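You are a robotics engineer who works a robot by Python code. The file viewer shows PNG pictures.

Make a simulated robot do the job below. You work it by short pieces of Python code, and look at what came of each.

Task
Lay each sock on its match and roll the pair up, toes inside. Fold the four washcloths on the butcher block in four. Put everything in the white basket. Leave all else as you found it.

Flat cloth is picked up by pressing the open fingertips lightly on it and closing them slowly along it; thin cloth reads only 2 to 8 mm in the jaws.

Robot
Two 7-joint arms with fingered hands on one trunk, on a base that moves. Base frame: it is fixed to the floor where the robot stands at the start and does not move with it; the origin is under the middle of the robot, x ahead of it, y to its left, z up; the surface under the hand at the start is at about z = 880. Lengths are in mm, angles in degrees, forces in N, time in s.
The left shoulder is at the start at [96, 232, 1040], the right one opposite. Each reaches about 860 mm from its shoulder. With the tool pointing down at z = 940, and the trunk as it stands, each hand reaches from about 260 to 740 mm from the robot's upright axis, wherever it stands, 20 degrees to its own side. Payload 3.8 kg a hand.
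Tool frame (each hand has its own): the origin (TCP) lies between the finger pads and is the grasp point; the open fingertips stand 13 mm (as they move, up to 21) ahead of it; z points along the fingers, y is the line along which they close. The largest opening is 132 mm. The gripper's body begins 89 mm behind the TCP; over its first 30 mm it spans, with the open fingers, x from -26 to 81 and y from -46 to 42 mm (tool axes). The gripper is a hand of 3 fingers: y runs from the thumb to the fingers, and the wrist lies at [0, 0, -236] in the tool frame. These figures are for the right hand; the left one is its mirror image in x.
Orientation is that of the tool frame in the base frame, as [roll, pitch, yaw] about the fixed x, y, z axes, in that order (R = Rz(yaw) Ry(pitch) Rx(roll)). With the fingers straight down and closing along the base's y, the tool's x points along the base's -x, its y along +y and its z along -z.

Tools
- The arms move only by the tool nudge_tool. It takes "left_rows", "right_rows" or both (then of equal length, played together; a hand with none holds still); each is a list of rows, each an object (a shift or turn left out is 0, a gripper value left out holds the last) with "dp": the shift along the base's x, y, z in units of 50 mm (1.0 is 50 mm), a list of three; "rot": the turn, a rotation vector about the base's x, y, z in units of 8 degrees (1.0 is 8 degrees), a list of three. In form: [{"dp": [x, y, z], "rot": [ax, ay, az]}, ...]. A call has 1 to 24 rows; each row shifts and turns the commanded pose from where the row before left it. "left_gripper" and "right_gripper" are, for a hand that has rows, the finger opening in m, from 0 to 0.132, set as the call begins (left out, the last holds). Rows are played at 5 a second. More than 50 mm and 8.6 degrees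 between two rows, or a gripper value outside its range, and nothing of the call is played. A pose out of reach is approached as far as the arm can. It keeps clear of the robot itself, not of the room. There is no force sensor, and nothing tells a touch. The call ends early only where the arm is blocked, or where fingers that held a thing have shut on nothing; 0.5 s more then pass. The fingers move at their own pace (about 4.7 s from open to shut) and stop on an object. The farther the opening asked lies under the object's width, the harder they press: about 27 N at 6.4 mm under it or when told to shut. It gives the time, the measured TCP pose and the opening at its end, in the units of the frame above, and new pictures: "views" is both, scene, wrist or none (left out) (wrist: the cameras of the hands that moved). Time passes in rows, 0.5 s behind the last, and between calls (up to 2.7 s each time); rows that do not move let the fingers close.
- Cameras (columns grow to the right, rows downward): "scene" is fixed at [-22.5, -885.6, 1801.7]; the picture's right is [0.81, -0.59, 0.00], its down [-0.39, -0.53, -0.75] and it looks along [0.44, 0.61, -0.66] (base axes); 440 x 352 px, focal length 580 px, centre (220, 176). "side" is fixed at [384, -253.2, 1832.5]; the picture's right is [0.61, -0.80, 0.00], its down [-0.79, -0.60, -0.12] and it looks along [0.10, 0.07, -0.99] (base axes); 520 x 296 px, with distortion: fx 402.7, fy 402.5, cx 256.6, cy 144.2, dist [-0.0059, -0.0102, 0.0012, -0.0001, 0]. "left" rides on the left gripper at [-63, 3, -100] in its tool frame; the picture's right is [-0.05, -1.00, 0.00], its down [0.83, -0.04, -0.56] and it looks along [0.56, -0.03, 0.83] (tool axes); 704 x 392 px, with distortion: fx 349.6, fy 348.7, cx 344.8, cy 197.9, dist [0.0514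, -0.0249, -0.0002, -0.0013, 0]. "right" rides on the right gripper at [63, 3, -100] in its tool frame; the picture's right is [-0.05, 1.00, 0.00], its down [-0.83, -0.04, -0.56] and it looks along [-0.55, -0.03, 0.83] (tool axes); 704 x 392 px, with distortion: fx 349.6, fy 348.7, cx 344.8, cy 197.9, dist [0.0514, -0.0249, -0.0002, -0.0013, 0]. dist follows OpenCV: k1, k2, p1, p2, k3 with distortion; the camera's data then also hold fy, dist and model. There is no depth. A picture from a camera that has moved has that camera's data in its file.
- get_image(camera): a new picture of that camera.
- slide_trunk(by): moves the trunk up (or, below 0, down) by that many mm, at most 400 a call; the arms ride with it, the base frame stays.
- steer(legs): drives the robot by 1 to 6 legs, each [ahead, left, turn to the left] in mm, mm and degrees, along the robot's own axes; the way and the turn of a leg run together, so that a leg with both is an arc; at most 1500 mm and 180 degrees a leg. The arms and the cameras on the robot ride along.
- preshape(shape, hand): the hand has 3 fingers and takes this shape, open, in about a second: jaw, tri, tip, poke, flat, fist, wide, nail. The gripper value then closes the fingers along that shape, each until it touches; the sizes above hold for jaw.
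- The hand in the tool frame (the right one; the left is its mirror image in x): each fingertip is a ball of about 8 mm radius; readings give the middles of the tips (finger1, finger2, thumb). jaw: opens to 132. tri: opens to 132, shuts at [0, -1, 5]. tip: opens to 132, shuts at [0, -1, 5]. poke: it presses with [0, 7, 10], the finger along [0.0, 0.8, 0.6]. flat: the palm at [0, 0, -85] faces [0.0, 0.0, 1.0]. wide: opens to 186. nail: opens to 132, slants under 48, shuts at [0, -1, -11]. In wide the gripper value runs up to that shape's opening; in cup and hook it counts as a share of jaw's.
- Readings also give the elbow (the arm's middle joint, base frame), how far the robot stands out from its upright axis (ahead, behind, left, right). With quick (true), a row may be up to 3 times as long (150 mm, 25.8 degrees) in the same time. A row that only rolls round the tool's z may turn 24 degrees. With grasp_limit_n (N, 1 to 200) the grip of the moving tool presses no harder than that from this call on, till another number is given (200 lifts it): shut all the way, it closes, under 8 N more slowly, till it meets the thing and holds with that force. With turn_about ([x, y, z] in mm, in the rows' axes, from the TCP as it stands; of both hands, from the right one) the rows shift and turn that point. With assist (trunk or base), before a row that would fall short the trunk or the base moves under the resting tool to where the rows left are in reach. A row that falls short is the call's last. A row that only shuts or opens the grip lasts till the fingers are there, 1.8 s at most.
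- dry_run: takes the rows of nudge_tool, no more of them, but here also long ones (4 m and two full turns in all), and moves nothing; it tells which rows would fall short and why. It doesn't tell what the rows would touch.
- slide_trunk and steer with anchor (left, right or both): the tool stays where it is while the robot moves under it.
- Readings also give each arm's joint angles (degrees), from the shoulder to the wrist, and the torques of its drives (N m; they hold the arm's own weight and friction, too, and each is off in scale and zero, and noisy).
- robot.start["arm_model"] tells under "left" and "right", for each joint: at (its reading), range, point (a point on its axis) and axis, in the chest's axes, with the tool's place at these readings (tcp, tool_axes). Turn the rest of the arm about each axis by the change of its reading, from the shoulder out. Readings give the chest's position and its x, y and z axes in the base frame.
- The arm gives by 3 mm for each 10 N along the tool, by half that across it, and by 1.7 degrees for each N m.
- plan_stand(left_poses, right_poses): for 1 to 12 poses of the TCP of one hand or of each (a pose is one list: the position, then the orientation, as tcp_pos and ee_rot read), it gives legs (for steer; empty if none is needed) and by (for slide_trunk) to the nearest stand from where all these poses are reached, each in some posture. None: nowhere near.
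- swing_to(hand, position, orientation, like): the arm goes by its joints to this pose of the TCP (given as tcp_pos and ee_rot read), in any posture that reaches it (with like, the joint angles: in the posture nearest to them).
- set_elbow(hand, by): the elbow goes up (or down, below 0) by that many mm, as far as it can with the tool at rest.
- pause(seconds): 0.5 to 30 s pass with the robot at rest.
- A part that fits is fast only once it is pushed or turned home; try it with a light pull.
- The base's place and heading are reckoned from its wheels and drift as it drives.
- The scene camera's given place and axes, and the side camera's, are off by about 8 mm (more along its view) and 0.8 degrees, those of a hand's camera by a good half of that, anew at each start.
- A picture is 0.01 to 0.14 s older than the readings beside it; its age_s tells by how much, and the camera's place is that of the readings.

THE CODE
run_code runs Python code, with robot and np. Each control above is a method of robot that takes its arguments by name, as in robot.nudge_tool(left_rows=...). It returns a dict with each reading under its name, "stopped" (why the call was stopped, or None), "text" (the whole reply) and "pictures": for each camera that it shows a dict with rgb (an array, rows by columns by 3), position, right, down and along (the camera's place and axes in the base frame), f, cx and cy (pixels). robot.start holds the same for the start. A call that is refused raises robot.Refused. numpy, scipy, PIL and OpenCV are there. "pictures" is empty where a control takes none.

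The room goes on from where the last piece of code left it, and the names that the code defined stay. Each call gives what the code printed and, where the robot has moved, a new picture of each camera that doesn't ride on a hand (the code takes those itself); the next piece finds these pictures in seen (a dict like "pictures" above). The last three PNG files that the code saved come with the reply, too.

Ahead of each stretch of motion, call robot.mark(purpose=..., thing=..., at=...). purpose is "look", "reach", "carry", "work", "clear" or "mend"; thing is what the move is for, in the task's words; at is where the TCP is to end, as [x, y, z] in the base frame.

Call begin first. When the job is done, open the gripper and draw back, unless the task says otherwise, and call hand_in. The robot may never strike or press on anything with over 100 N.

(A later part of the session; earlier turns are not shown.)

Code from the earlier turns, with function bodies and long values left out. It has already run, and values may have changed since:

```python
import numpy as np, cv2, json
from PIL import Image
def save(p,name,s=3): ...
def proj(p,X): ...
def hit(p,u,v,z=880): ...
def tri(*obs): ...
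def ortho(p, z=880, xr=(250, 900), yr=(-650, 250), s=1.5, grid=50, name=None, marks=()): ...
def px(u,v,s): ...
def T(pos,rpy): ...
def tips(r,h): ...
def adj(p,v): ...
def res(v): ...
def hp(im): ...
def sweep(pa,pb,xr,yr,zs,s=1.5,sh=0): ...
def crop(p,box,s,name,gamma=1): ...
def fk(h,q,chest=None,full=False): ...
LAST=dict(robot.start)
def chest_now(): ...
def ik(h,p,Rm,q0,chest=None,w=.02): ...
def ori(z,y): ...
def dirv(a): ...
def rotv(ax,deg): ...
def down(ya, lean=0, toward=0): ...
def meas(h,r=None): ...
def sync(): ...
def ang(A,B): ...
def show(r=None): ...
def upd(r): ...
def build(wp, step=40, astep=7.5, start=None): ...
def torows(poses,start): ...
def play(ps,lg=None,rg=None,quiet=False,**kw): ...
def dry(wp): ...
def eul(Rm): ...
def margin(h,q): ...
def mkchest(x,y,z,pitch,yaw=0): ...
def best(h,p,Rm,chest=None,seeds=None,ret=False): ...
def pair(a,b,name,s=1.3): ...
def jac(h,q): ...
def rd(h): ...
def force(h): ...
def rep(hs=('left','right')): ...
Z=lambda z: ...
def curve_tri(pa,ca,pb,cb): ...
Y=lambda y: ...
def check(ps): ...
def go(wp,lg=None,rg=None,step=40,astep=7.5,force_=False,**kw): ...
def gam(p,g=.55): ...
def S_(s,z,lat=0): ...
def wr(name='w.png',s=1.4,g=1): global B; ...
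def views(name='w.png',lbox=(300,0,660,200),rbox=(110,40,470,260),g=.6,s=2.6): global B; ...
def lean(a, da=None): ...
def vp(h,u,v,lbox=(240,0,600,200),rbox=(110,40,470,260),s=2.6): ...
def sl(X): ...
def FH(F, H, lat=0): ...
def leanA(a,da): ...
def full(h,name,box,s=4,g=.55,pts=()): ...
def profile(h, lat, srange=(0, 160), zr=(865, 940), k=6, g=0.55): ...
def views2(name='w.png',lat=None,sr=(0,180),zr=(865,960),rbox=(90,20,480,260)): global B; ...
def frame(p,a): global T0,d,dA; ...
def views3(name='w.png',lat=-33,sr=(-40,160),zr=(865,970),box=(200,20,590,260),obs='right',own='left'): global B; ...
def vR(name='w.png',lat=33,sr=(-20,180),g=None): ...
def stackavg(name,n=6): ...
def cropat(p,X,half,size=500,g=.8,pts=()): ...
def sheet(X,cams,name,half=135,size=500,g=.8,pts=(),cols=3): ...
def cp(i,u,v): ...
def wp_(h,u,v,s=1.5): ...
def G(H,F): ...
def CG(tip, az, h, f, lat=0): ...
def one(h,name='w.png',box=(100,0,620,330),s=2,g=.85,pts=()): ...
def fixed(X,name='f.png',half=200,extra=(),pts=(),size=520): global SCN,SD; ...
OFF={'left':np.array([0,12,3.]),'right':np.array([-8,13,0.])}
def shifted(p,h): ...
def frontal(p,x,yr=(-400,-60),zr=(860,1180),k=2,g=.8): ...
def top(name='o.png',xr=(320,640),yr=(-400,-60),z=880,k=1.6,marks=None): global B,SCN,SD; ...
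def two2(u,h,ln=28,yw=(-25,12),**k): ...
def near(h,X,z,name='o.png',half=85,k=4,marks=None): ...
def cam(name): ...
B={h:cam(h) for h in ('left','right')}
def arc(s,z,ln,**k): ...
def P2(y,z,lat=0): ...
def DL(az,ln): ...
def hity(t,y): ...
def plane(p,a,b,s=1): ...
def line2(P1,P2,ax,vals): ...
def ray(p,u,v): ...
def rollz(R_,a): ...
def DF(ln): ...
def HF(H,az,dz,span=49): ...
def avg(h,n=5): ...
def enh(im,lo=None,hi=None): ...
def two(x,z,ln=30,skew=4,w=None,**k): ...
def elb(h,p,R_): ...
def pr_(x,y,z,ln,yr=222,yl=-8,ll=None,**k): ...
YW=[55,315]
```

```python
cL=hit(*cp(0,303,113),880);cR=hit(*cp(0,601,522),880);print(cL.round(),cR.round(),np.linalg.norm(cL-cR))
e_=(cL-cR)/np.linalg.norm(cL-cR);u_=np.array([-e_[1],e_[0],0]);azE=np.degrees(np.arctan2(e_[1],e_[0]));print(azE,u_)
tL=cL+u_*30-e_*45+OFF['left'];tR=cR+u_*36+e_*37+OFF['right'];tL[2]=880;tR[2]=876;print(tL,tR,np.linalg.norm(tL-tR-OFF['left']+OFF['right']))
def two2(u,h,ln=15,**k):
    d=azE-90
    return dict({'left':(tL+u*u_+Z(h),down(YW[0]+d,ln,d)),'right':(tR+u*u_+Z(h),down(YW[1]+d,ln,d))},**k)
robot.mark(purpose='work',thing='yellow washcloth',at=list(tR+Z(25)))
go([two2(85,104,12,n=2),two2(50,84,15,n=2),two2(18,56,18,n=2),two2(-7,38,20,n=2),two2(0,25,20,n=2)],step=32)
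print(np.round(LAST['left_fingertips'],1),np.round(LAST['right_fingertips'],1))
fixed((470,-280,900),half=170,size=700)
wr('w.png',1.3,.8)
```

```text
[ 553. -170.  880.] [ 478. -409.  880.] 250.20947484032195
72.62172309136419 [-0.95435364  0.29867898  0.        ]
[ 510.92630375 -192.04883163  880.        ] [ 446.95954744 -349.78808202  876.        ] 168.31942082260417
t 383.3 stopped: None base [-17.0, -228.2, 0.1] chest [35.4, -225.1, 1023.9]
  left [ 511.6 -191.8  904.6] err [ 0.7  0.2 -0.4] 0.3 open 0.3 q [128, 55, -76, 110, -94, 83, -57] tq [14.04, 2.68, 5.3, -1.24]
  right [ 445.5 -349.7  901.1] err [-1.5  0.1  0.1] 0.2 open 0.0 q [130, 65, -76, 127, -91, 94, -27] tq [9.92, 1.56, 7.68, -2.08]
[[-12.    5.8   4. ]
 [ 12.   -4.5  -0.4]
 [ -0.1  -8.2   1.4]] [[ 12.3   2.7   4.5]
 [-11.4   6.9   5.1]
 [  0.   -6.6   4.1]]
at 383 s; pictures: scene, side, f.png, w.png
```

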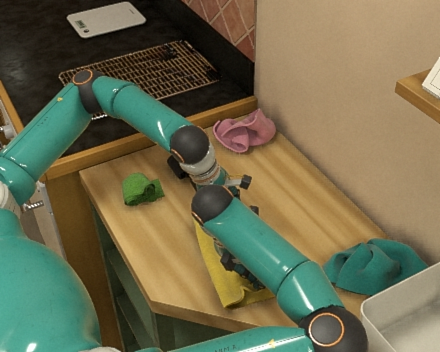

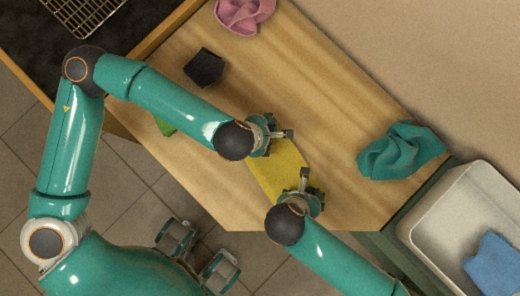

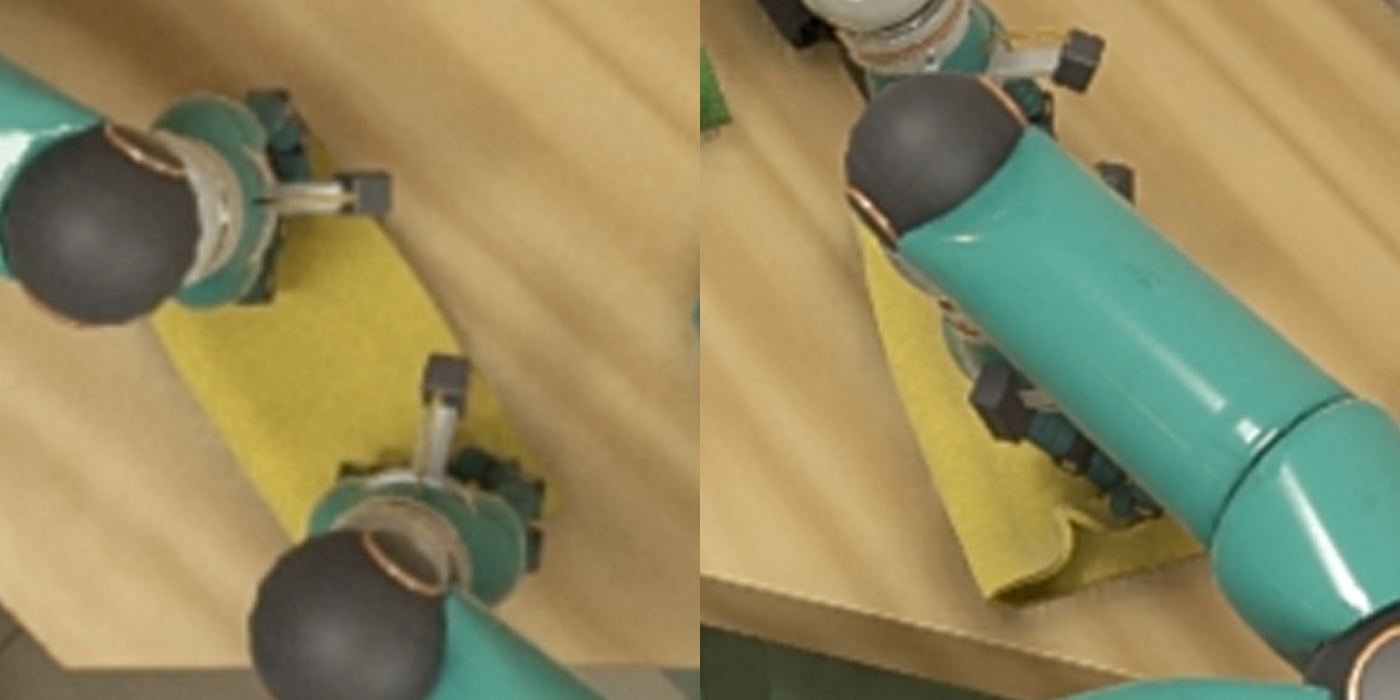

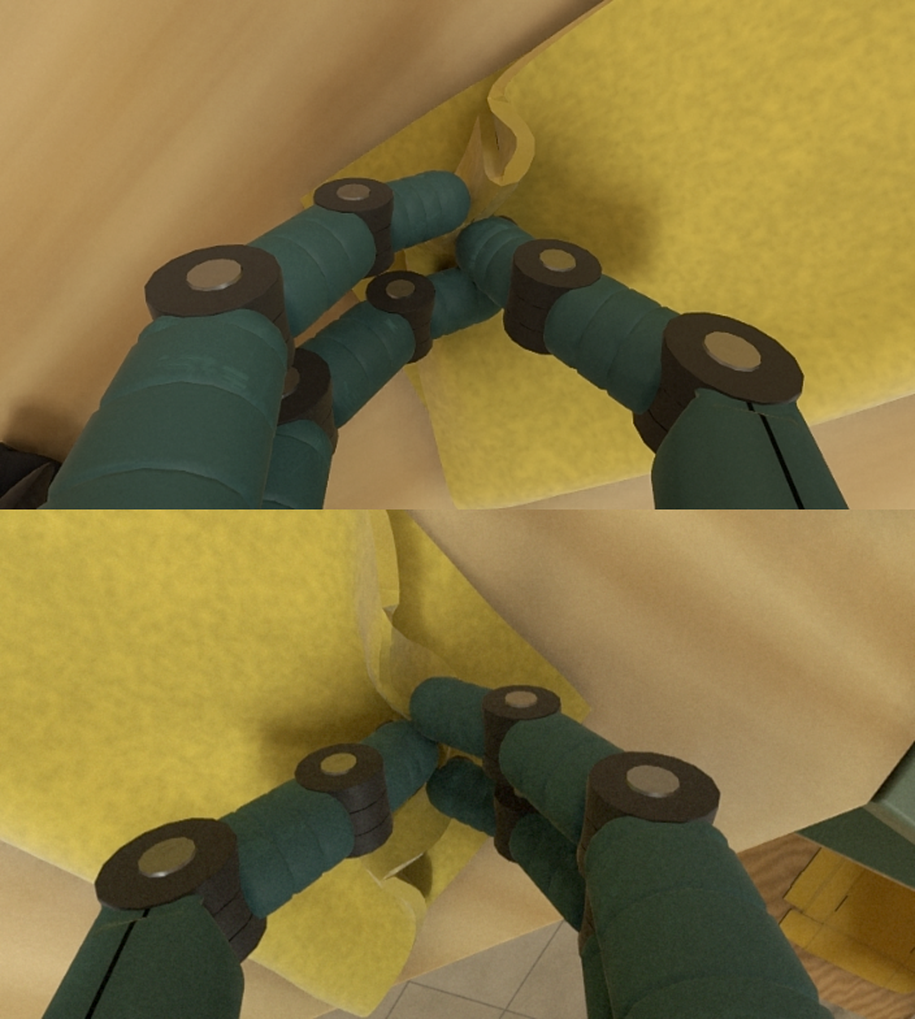

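```python
robot.mark(purpose='clear',thing='yellow washcloth',at=list(tR+Z(75)))
go([two2(0,25,20,n=3),two2(0,32,20,n=4),two2(-6,75,16,n=2)],lg=32,rg=32,grasp_limit_n=200,quiet=True)
mid=(cL+cR)/2+u_*61+OFF['right']
robot.mark(purpose='reach',thing='yellow washcloth',at=[mid[0],mid[1],985])
go([{'left':((545,-80,1010),down(25,22,-5)),'right':((450,-325,975),down(280,8,-17))},{'left':((585,30,1005),down(5,32,5)),'right':((mid[0]+6,mid[1]-8,990),down(azE+180))}])
top('o.png',xr=(330,580),yr=(-440,-110),z=884,k=1.9)
wr('w.png',1.3,.8)
```

```text
t 388.3 stopped: None base [-17.0, -228.2, 0.1] chest [35.2, -225.2, 1022.7]
  left [ 585.5   30.2 1004.8] err [ 0.5  0.2 -0.2] 0.1 open 30.9 q [130, 83, -72, 107, -96, 86, -120] tq [12.36, 1.17, 5.15, -1.57]
  right [ 453.9 -266.   990.9] err [-1.5  0.2  0.9] 0.4 open 32.3 q [141, 52, -76, 95, -65, 99, 4] tq [11.91, 2.43, 8.31, -2.58]
at 388 s; pictures: scene, side, o.png, w.png
```

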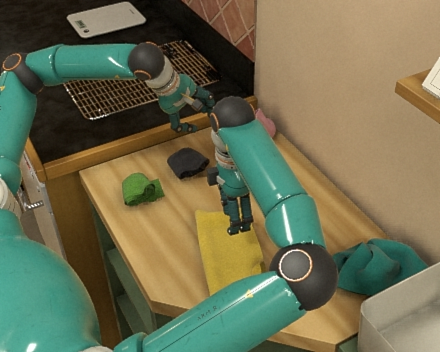

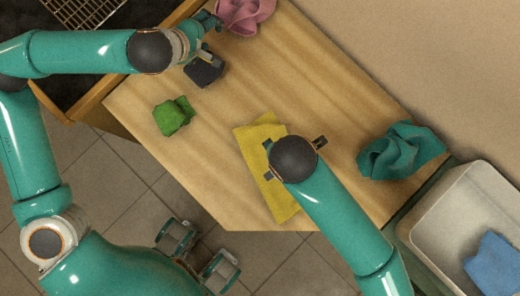

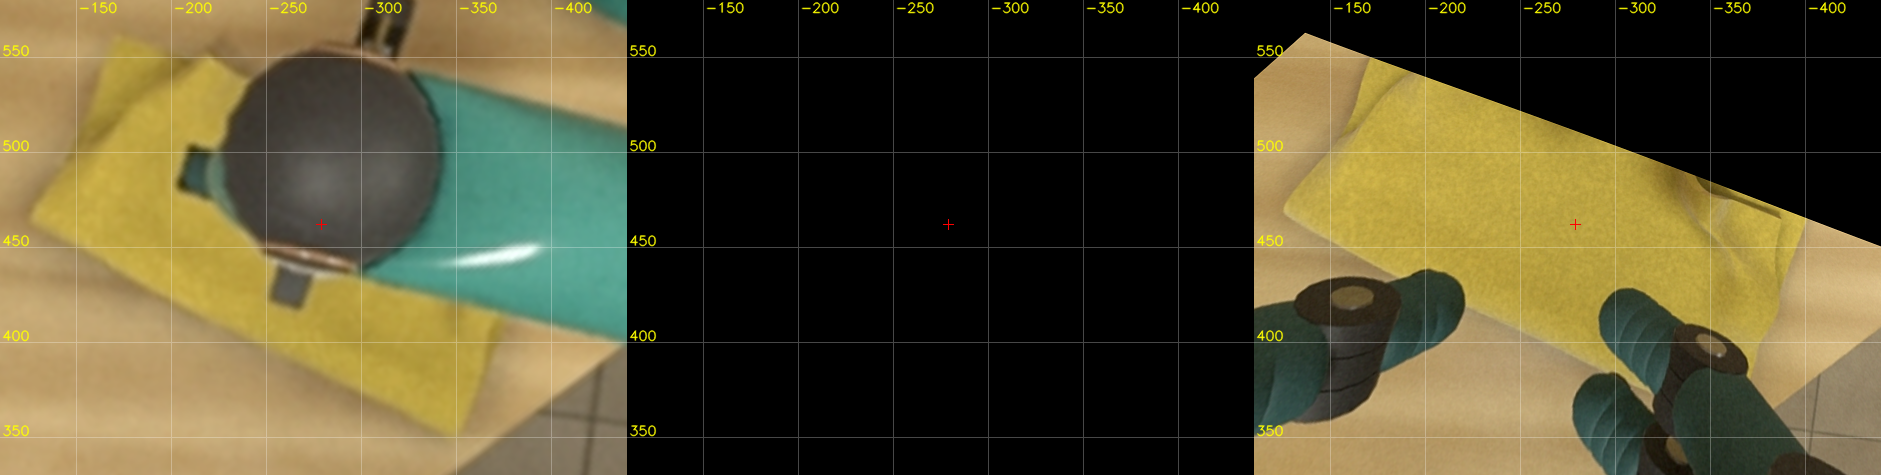

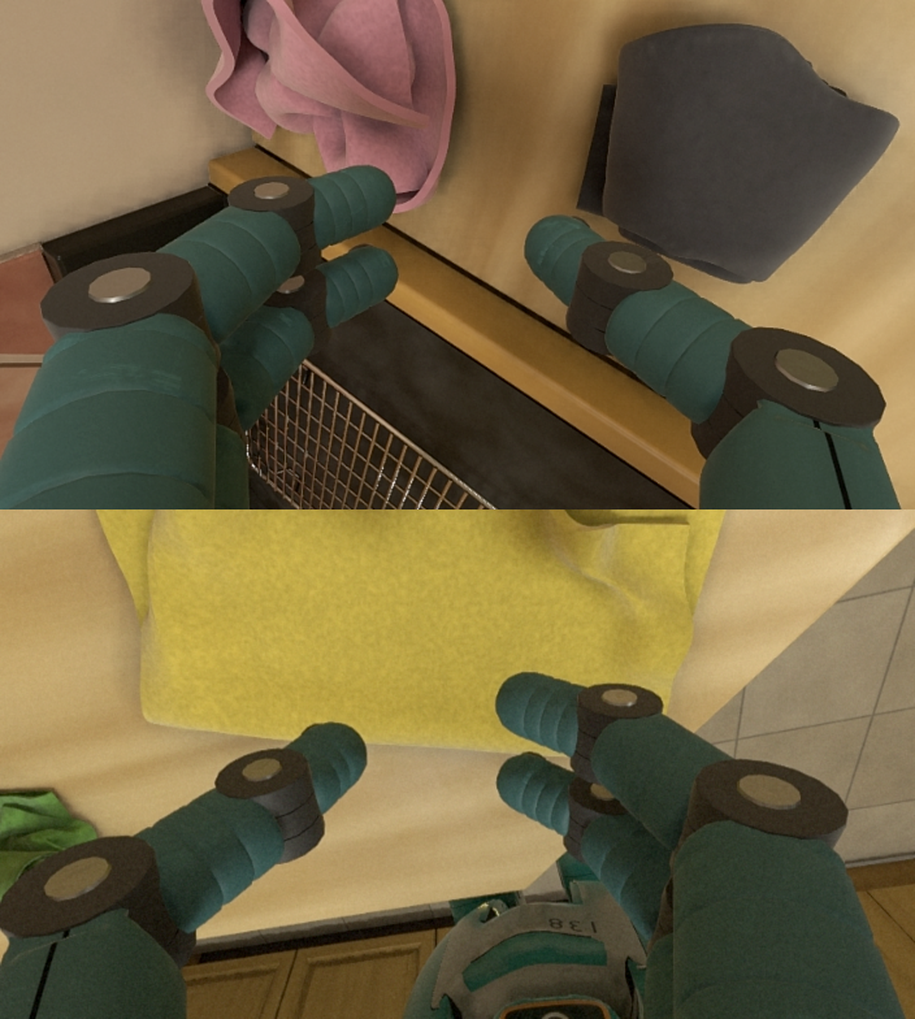

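```python
SD=stackavg('side',8);SCN=stackavg('scene',8);avg('right')
sheet((480,-260,885),[SD,SCN],'f.png',half=160,size=850,cols=2)
full('right','w.png',(40,0,600,240),2.8,.9)
```

```text
at 388 s; pictures: f.png, w.png
```

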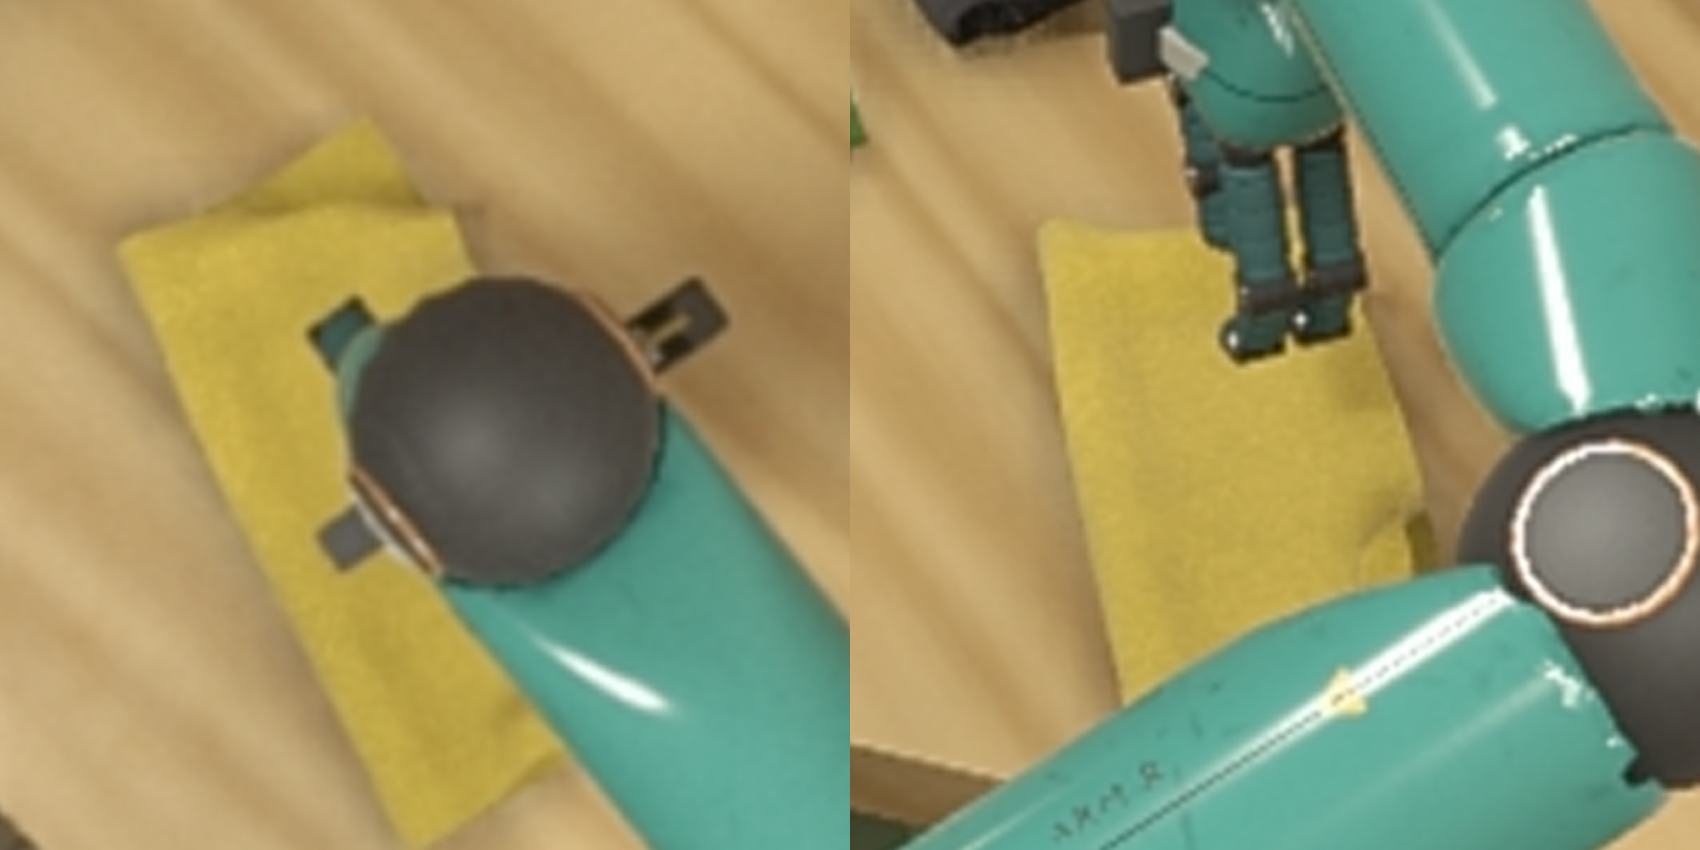

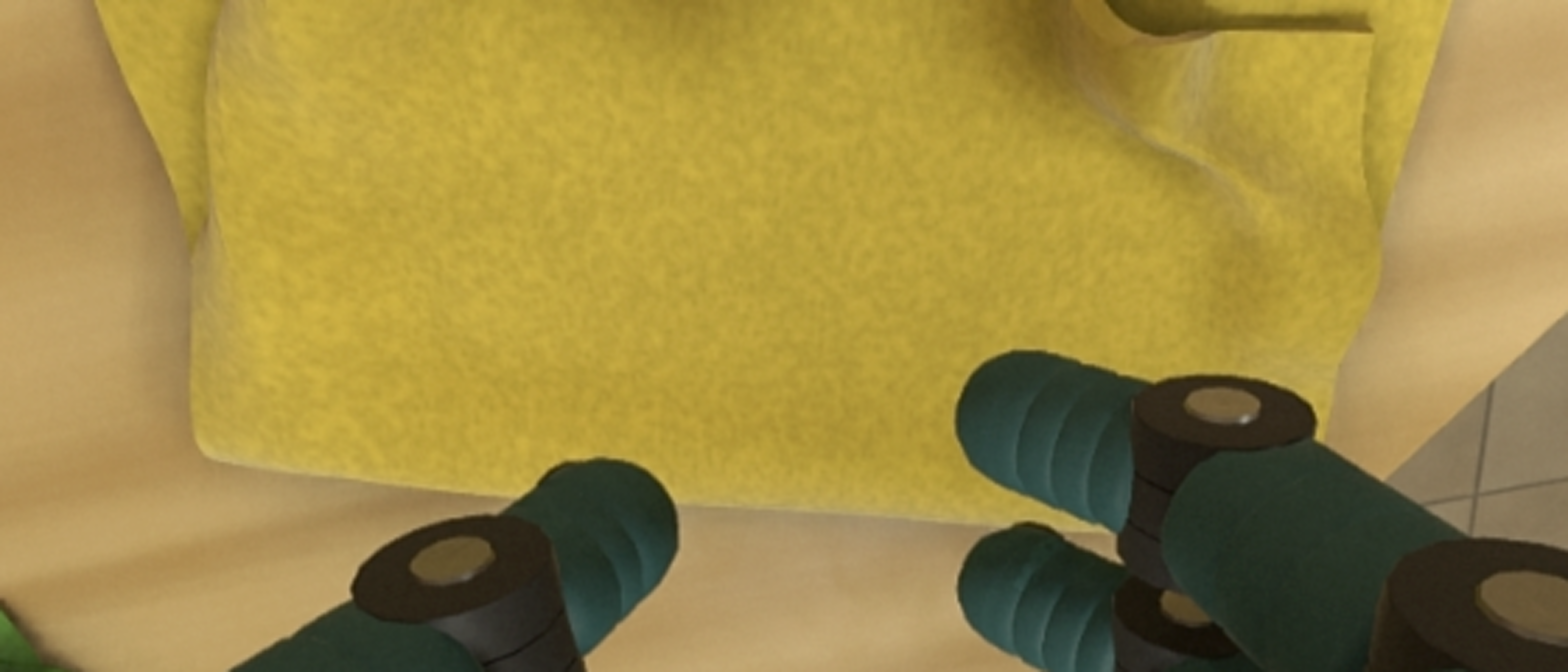

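```python
M=np.array([463.5,-264.5,0])+OFF['right']+dirv(247.5)*4
(pg,Rg),op=CG(M,247.5,(-26,886.5),(26,886.5));print(pg,op)
robot.mark(purpose='reach',thing='yellow washcloth',at=list(pg))
go([{'right':(pg+Z(20),Rg),'n':3},{'right':(pg,Rg),'n':2}],rg=op,quiet=True);print(tips(LAST,'right').round(1))
one('right','a.png',(0,0,704,392),1.3,.9)
go([{'right':(pg,Rg),'n':8}],rg=0,grasp_limit_n=25)
print(np.round(LAST['right_fingertips'],1))
one('right','w.png',(0,0,704,392),1.3,.9)
```

```text
[ 453.58658284 -256.11939766  891.        ] 35.99999999999999
[[ 453.3 -285.6  889. ]
 [ 430.6 -275.7  889.2]
 [ 462.1 -231.8  890.2]]
t 393.5 stopped: None base [-17.0, -228.2, 0.1] chest [34.9, -225.2, 1022.7]
  left [ 585.1   30.1 1005.1] err [0.1 0.1 0.1] 0.2 open 30.9 q [130, 83, -72, 107, -96, 86, -120] tq [11.99, 1.78, 5.57, -1.77]
  right [ 451.8 -256.2  894.4] err [-1.8 -0.1  3.4] 0.1 open 5.4 q [132, 50, -80, 103, -73, 90, 14] tq [10.08, 1.57, 6.24, -1.3]
[[ 11.7   6.5   5.1]
 [-12.2   7.5   4.9]
 [ -0.6 -10.8   2.6]]
at 394 s; pictures: scene, side, a.png, w.png
```

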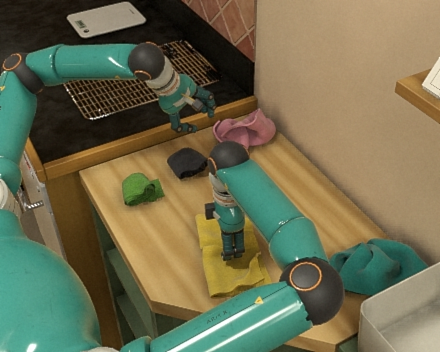

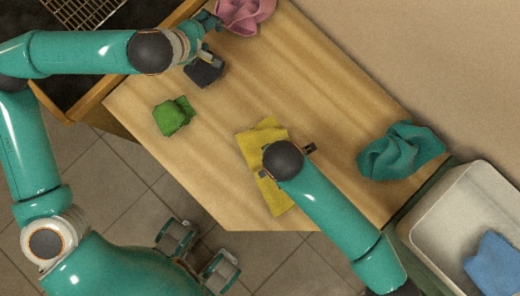

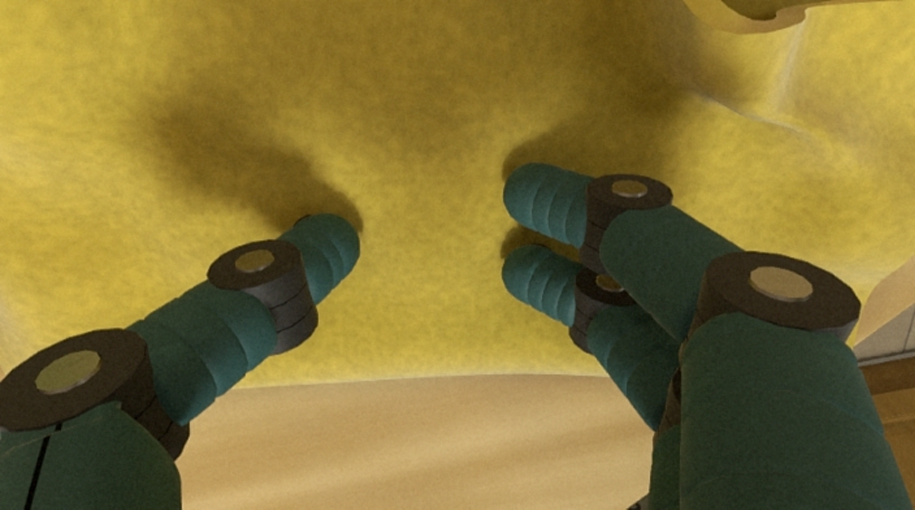

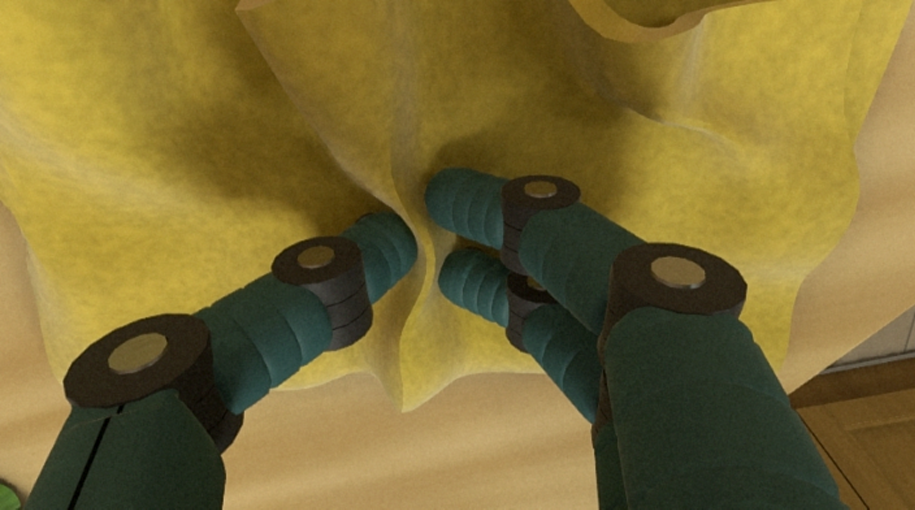

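```python
robot.mark(purpose='work',thing='yellow washcloth',at=[470,-320,1030])
go([{'right':(pg+Z(30),Rg),'n':2},{'right':((460,-275,985),down(252,4,-108)),'n':2},{'right':((470,-320,1030),DL(-100,14)),'n':3}],step=32)
print(np.round(LAST['right_fingertips'],1))
one('right','w.png',(0,0,704,392),1.6,.9)
fixed((478,-333,965),half=130,size=700)
```

```text
t 395.6 stopped: None base [-17.0, -228.2, 0.1] chest [35.1, -225.2, 1023.9]
  left [ 585.4   30.2 1004.8] err [ 0.4  0.2 -0.2] 0.2 open 30.9 q [130, 83, -72, 107, -96, 86, -120] tq [11.7, 1.58, 5.52, -1.83]
  right [ 467.9 -320.  1030.5] err [-2.1  0.   0.5] 0.3 open 5.1 q [150, 50, -86, 86, -62, 111, -12] tq [12.21, 1.63, 7.95, -3.34]
[[ 11.7   6.5   5.1]
 [-12.4   7.3   3.9]
 [ -0.7 -10.5   3.4]]
at 397 s; pictures: scene, side, w.png, f.png
```

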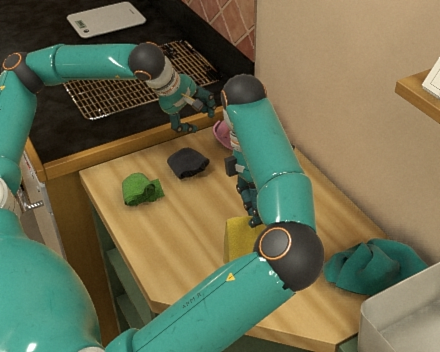

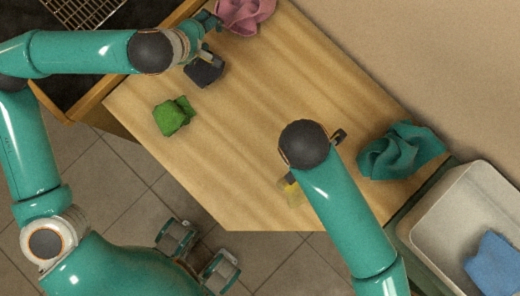

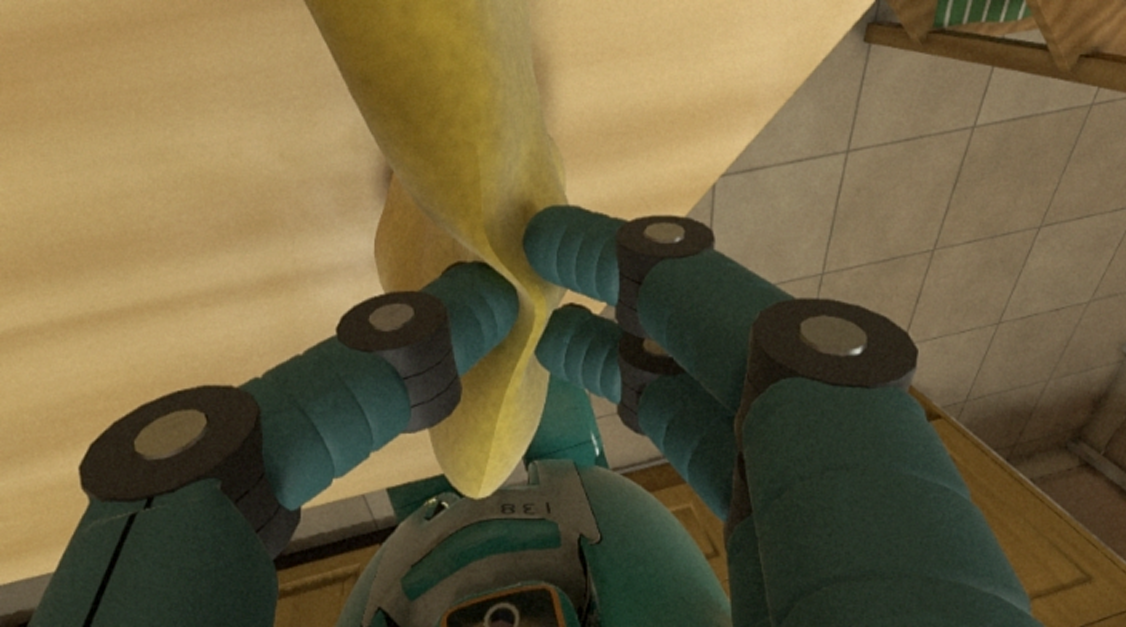

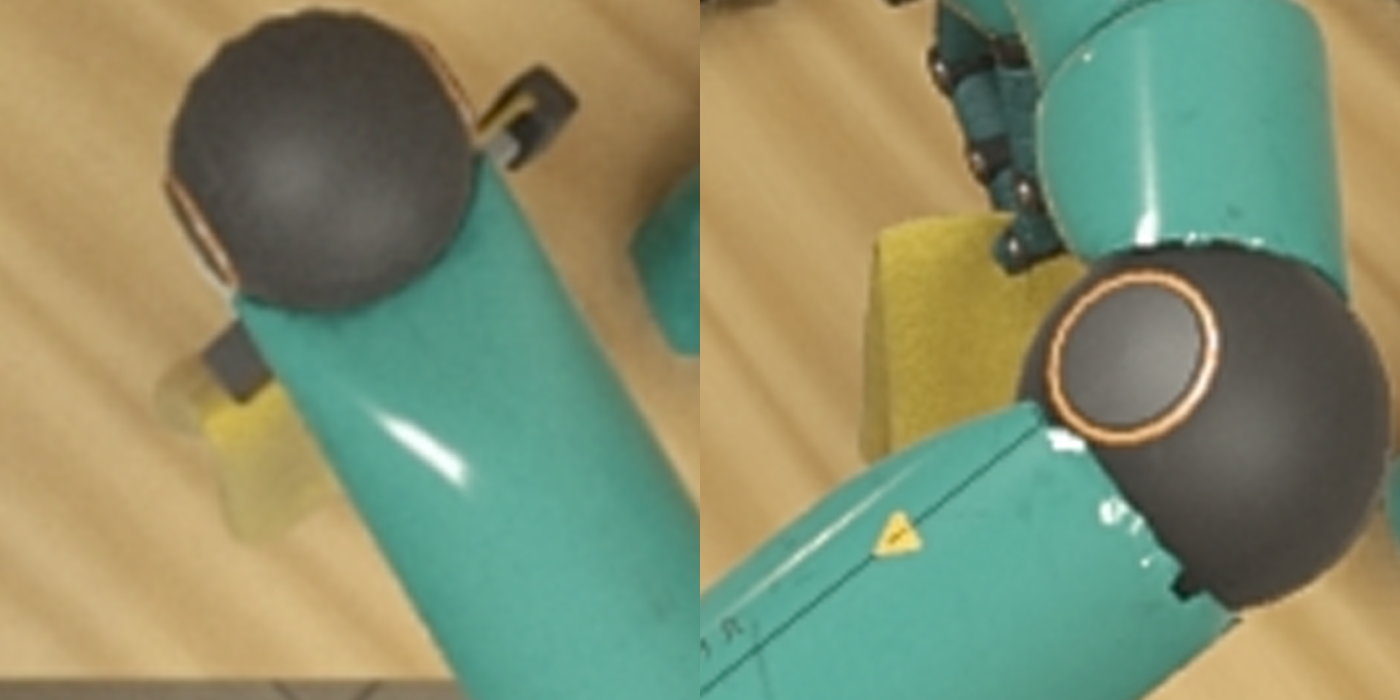

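```python
robot.mark(purpose='work',thing='yellow washcloth',at=[474,-432,908])
go([{'right':((472,-322,998),DL(-95,0)),'n':2},{'right':((473,-350,956),DL(-92,-14)),'n':2},{'right':((474,-390,925),DL(-90,-26)),'n':2},{'right':((474,-432,908),DL(-90,-34)),'n':2}],step=32)
one('right','w.png',(0,0,704,392),1.6,.9)
fixed((480,-385,890),half=120,size=700)
```

```text
t 399.2 stopped: None base [-17.0, -228.2, 0.1] chest [35.1, -225.1, 1024.1]
  left [ 585.5   30.4 1004.7] err [ 0.5  0.4 -0.3] 0.2 open 30.9 q [130, 83, -72, 107, -96, 86, -120] tq [12.32, 1.2, 5.46, -1.79]
  right [ 472.7 -432.2  908.4] err [-1.3 -0.2  0.4] 0.3 open 4.8 q [115, 94, -75, 108, -50, 68, -54] tq [8.69, 2.84, 9.29, -1.42]
at 399 s; pictures: scene, side, w.png, f.png
```

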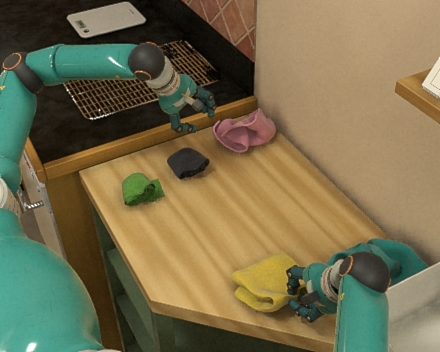

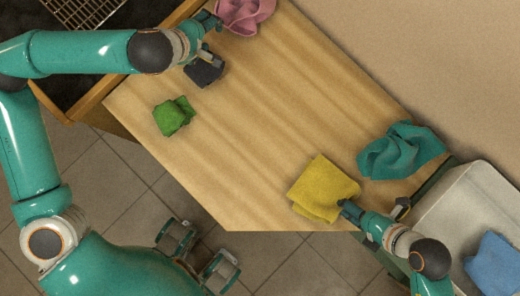

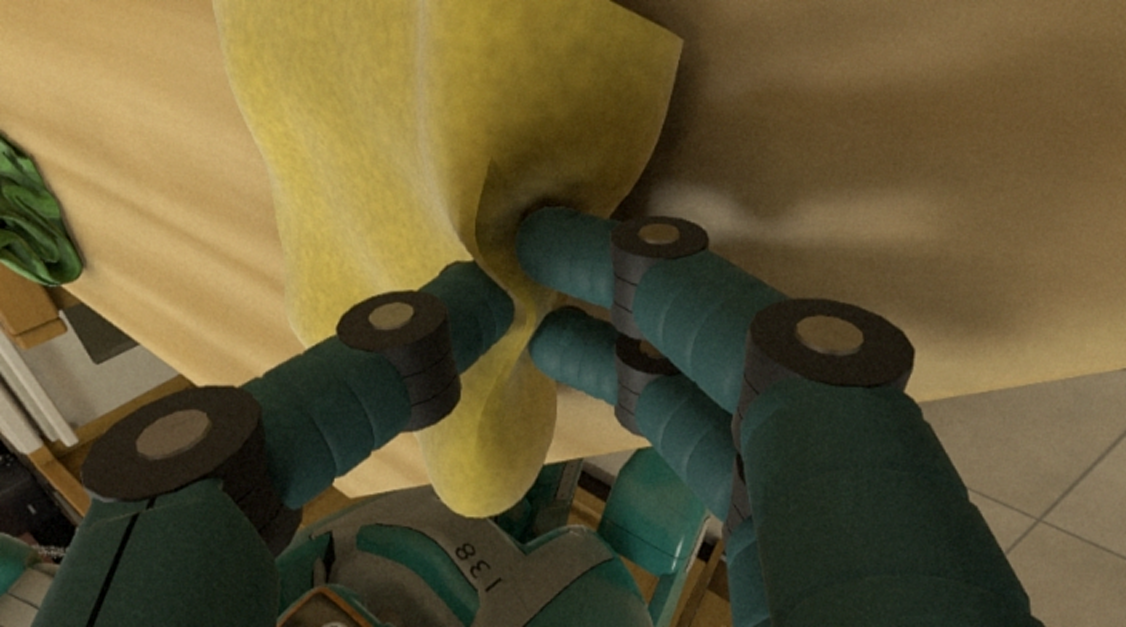

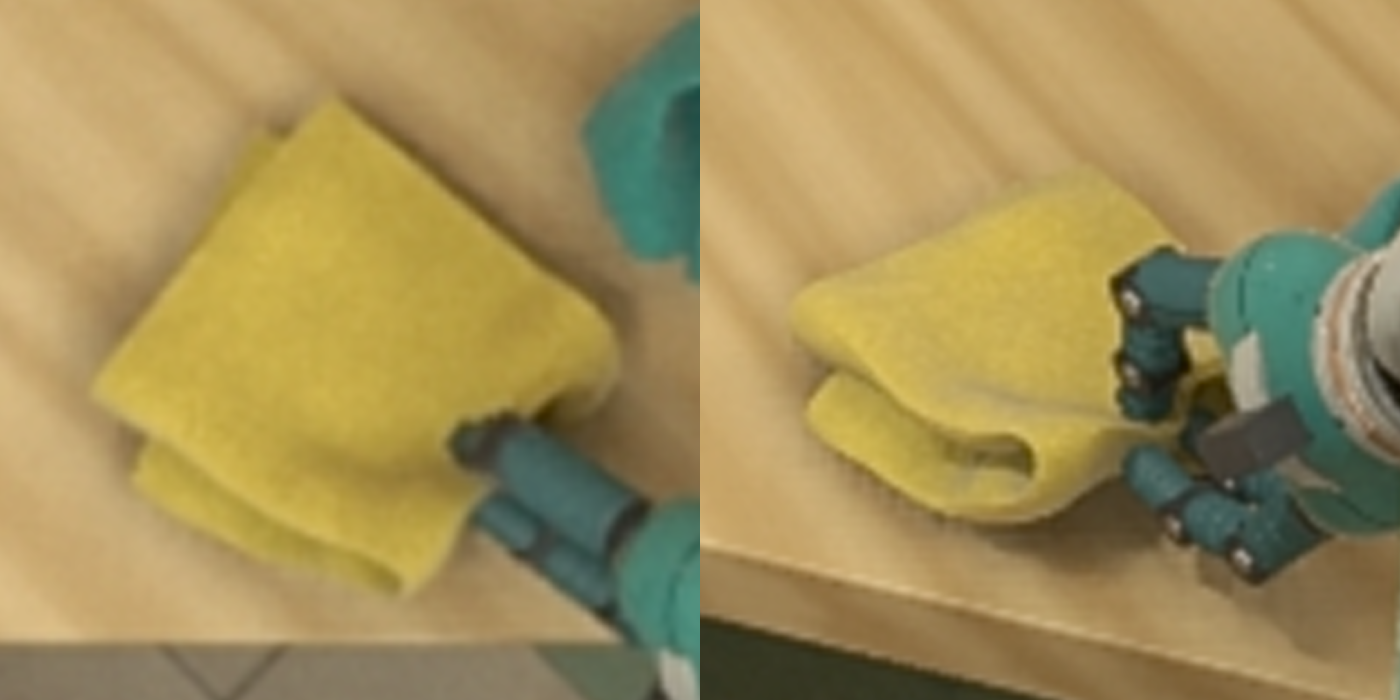

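```python
def toBasket(dz,first):
    return first+[{'right':((520,-440,1105),DL(-68,28))},{'right':((548,-520,1128),DL(-60,40))},{'right':((570,-610,1130),DL(-60,47))},{'right':((584,-730,1105+dz*.4),DL(-78,48))},{'right':((568,-820,1055+dz*.8),DL(-95,47))},{'right':((560,-856,1016+dz),DL(-97,46)),'n':2}]
def layIn(dz,y=-750):
    return [{'right':((560,-856,992+dz),DL(-97,46)),'n':2},{'right':((563,-822,954+dz),DL(-97,46)),'n':2},{'right':((568,-785,927+dz),DL(-97,46)),'n':2},{'right':((572,y,914+dz),DL(-97,44)),'n':2}]
robot.mark(purpose='carry',thing='yellow washcloth',at=[572,-750,934])
go(toBasket(20,[{'right':((476,-420,950),DL(-88,-18)),'n':2},{'right':((492,-415,1035),DL(-80,6))}]),step=35,quiet=True)
one('right','a.png',(0,0,704,392),1.3,.8)
go(layIn(20),step=35)
print(tips(LAST,'right').round())
one('right','w.png',(0,0,704,392),1.3,.8)
```

```text
t 408.5 stopped: None base [-17.0, -228.2, 0.1] chest [35.2, -225.1, 1023.7]
  left [ 585.4   30.2 1005. ] err [0.4 0.2 0. ] 0.2 open 30.9 q [130, 83, -72, 107, -96, 86, -120] tq [12.06, 1.79, 5.39, -1.68]
  right [ 570.4 -750.1  934.8] err [-1.6 -0.1  0.8] 0.2 open 4.1 q [138, 75, -113, 74, -104, 102, -63] tq [11.26, 0.42, 7.57, -2.61]
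[[ 582. -759.  936.]
 [ 557. -758.  937.]
 [ 571. -745.  928.]]
at 409 s; pictures: scene, side, a.png, w.png
```

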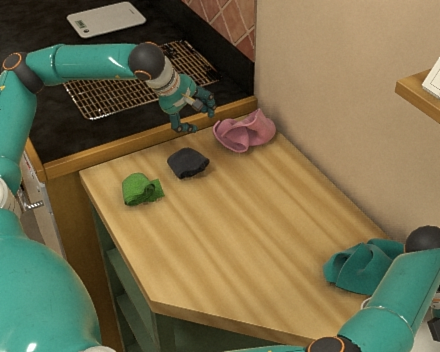

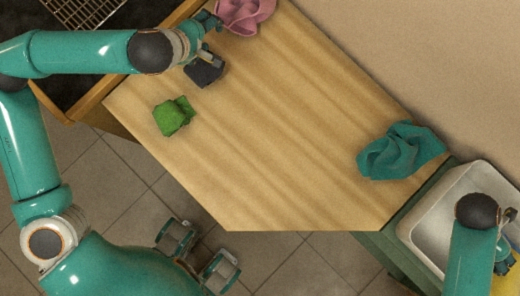

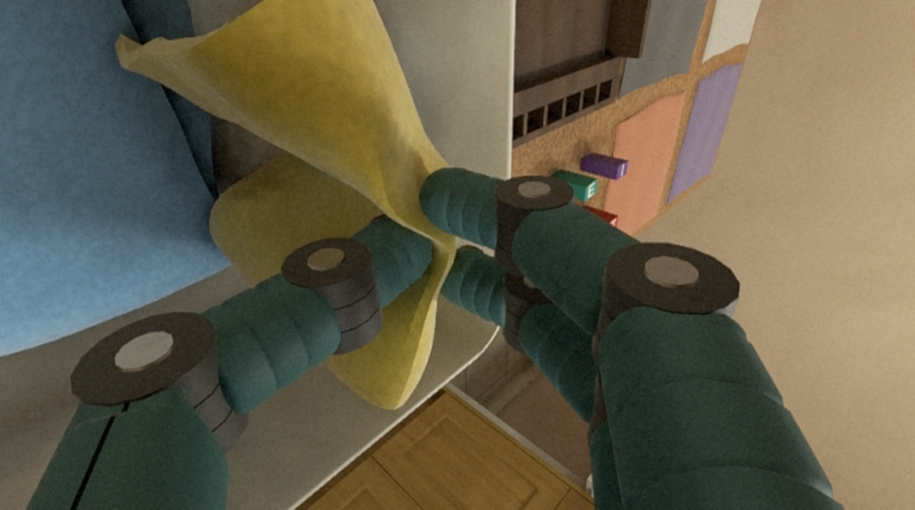

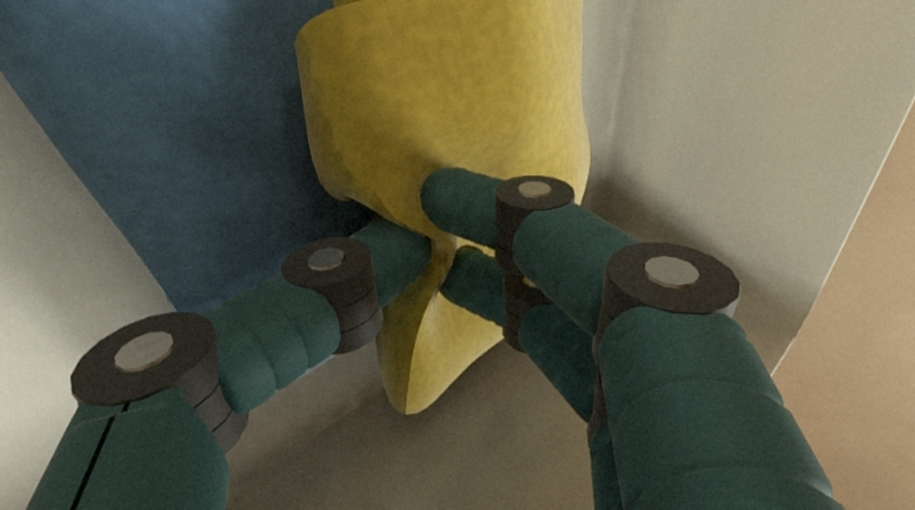

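```python
SD=stackavg('side',4)
Image.fromarray(np.hstack([ortho(gam(q,.65),900,(460,700),(-920,-600),2.4,grid=20) for q in (B['right'],dict(SD,position=SD['position']+OFF['right']))])).save('a.png')
```

```text
at 409 s; pictures: a.png
```

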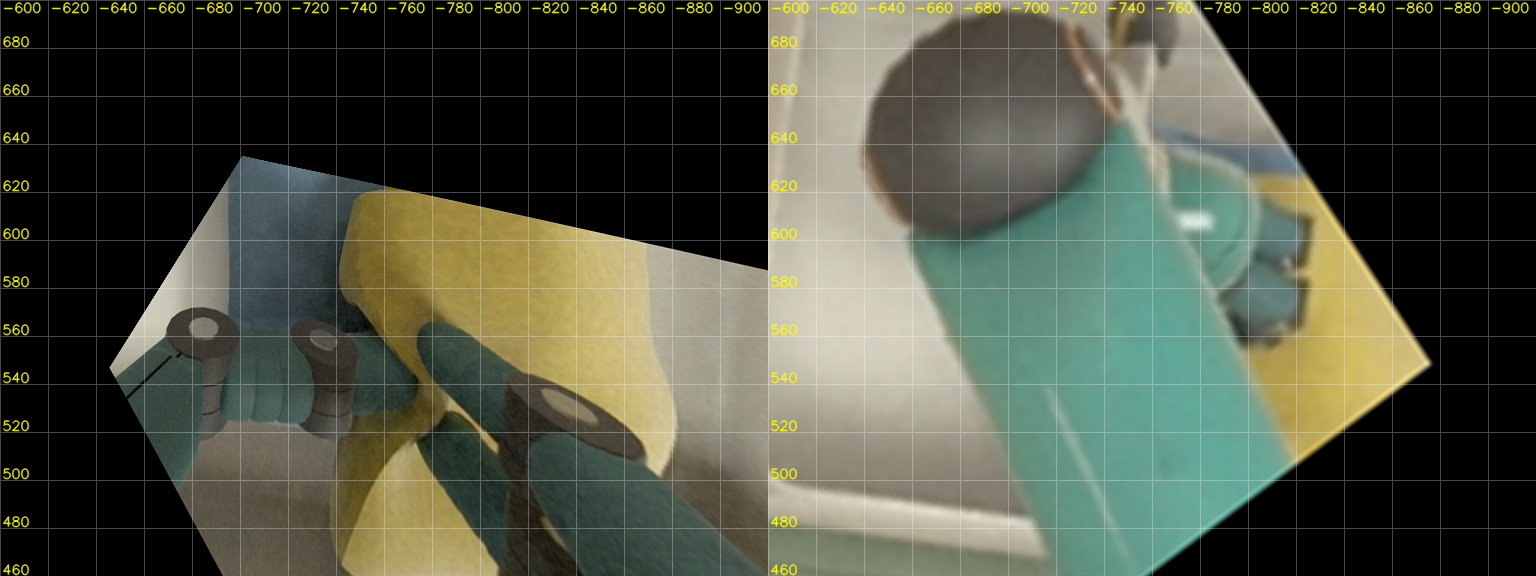

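```python
robot.mark(purpose='clear',thing='yellow washcloth',at=[604,-700,1040])
go([{'right':((572,-750,934),None),'n':3},{'right':((572,-750,940),None),'n':4},{'right':((578,-716,954),DL(-97,38)),'n':2},{'right':((588,-704,1000),DL(-97,30))},{'right':((604,-700,1040),DL(-90,28))}],rg=34,grasp_limit_n=200)
avg('right');full('right','w.png',(0,0,704,392),1.8,.7)
pE=B['right'];SD=stackavg('side',4)
Image.fromarray(np.hstack([ortho(gam(q,.75),912,(460,700),(-920,-660),2.6,grid=20) for q in (pE,dict(SD,position=SD['position']+OFF['right']))])).save('a.png')
```

```text
t 412.4 stopped: None base [-17.0, -228.3, 0.1] chest [35.1, -225.4, 1023.7]
  left [ 585.2   29.9 1005.2] err [ 0.2 -0.1  0.2] 0.2 open 30.9 q [130, 83, -72, 107, -96, 86, -120] tq [11.93, 1.66, 5.31, -1.71]
  right [ 602.9 -700.  1041.3] err [-1.1  0.   1.3] 0.2 open 34.7 q [146, 69, -104, 54, -95, 107, -84] tq [11.61, -0.53, 5.92, -2.1]
at 412 s; pictures: scene, side, w.png, a.png
```

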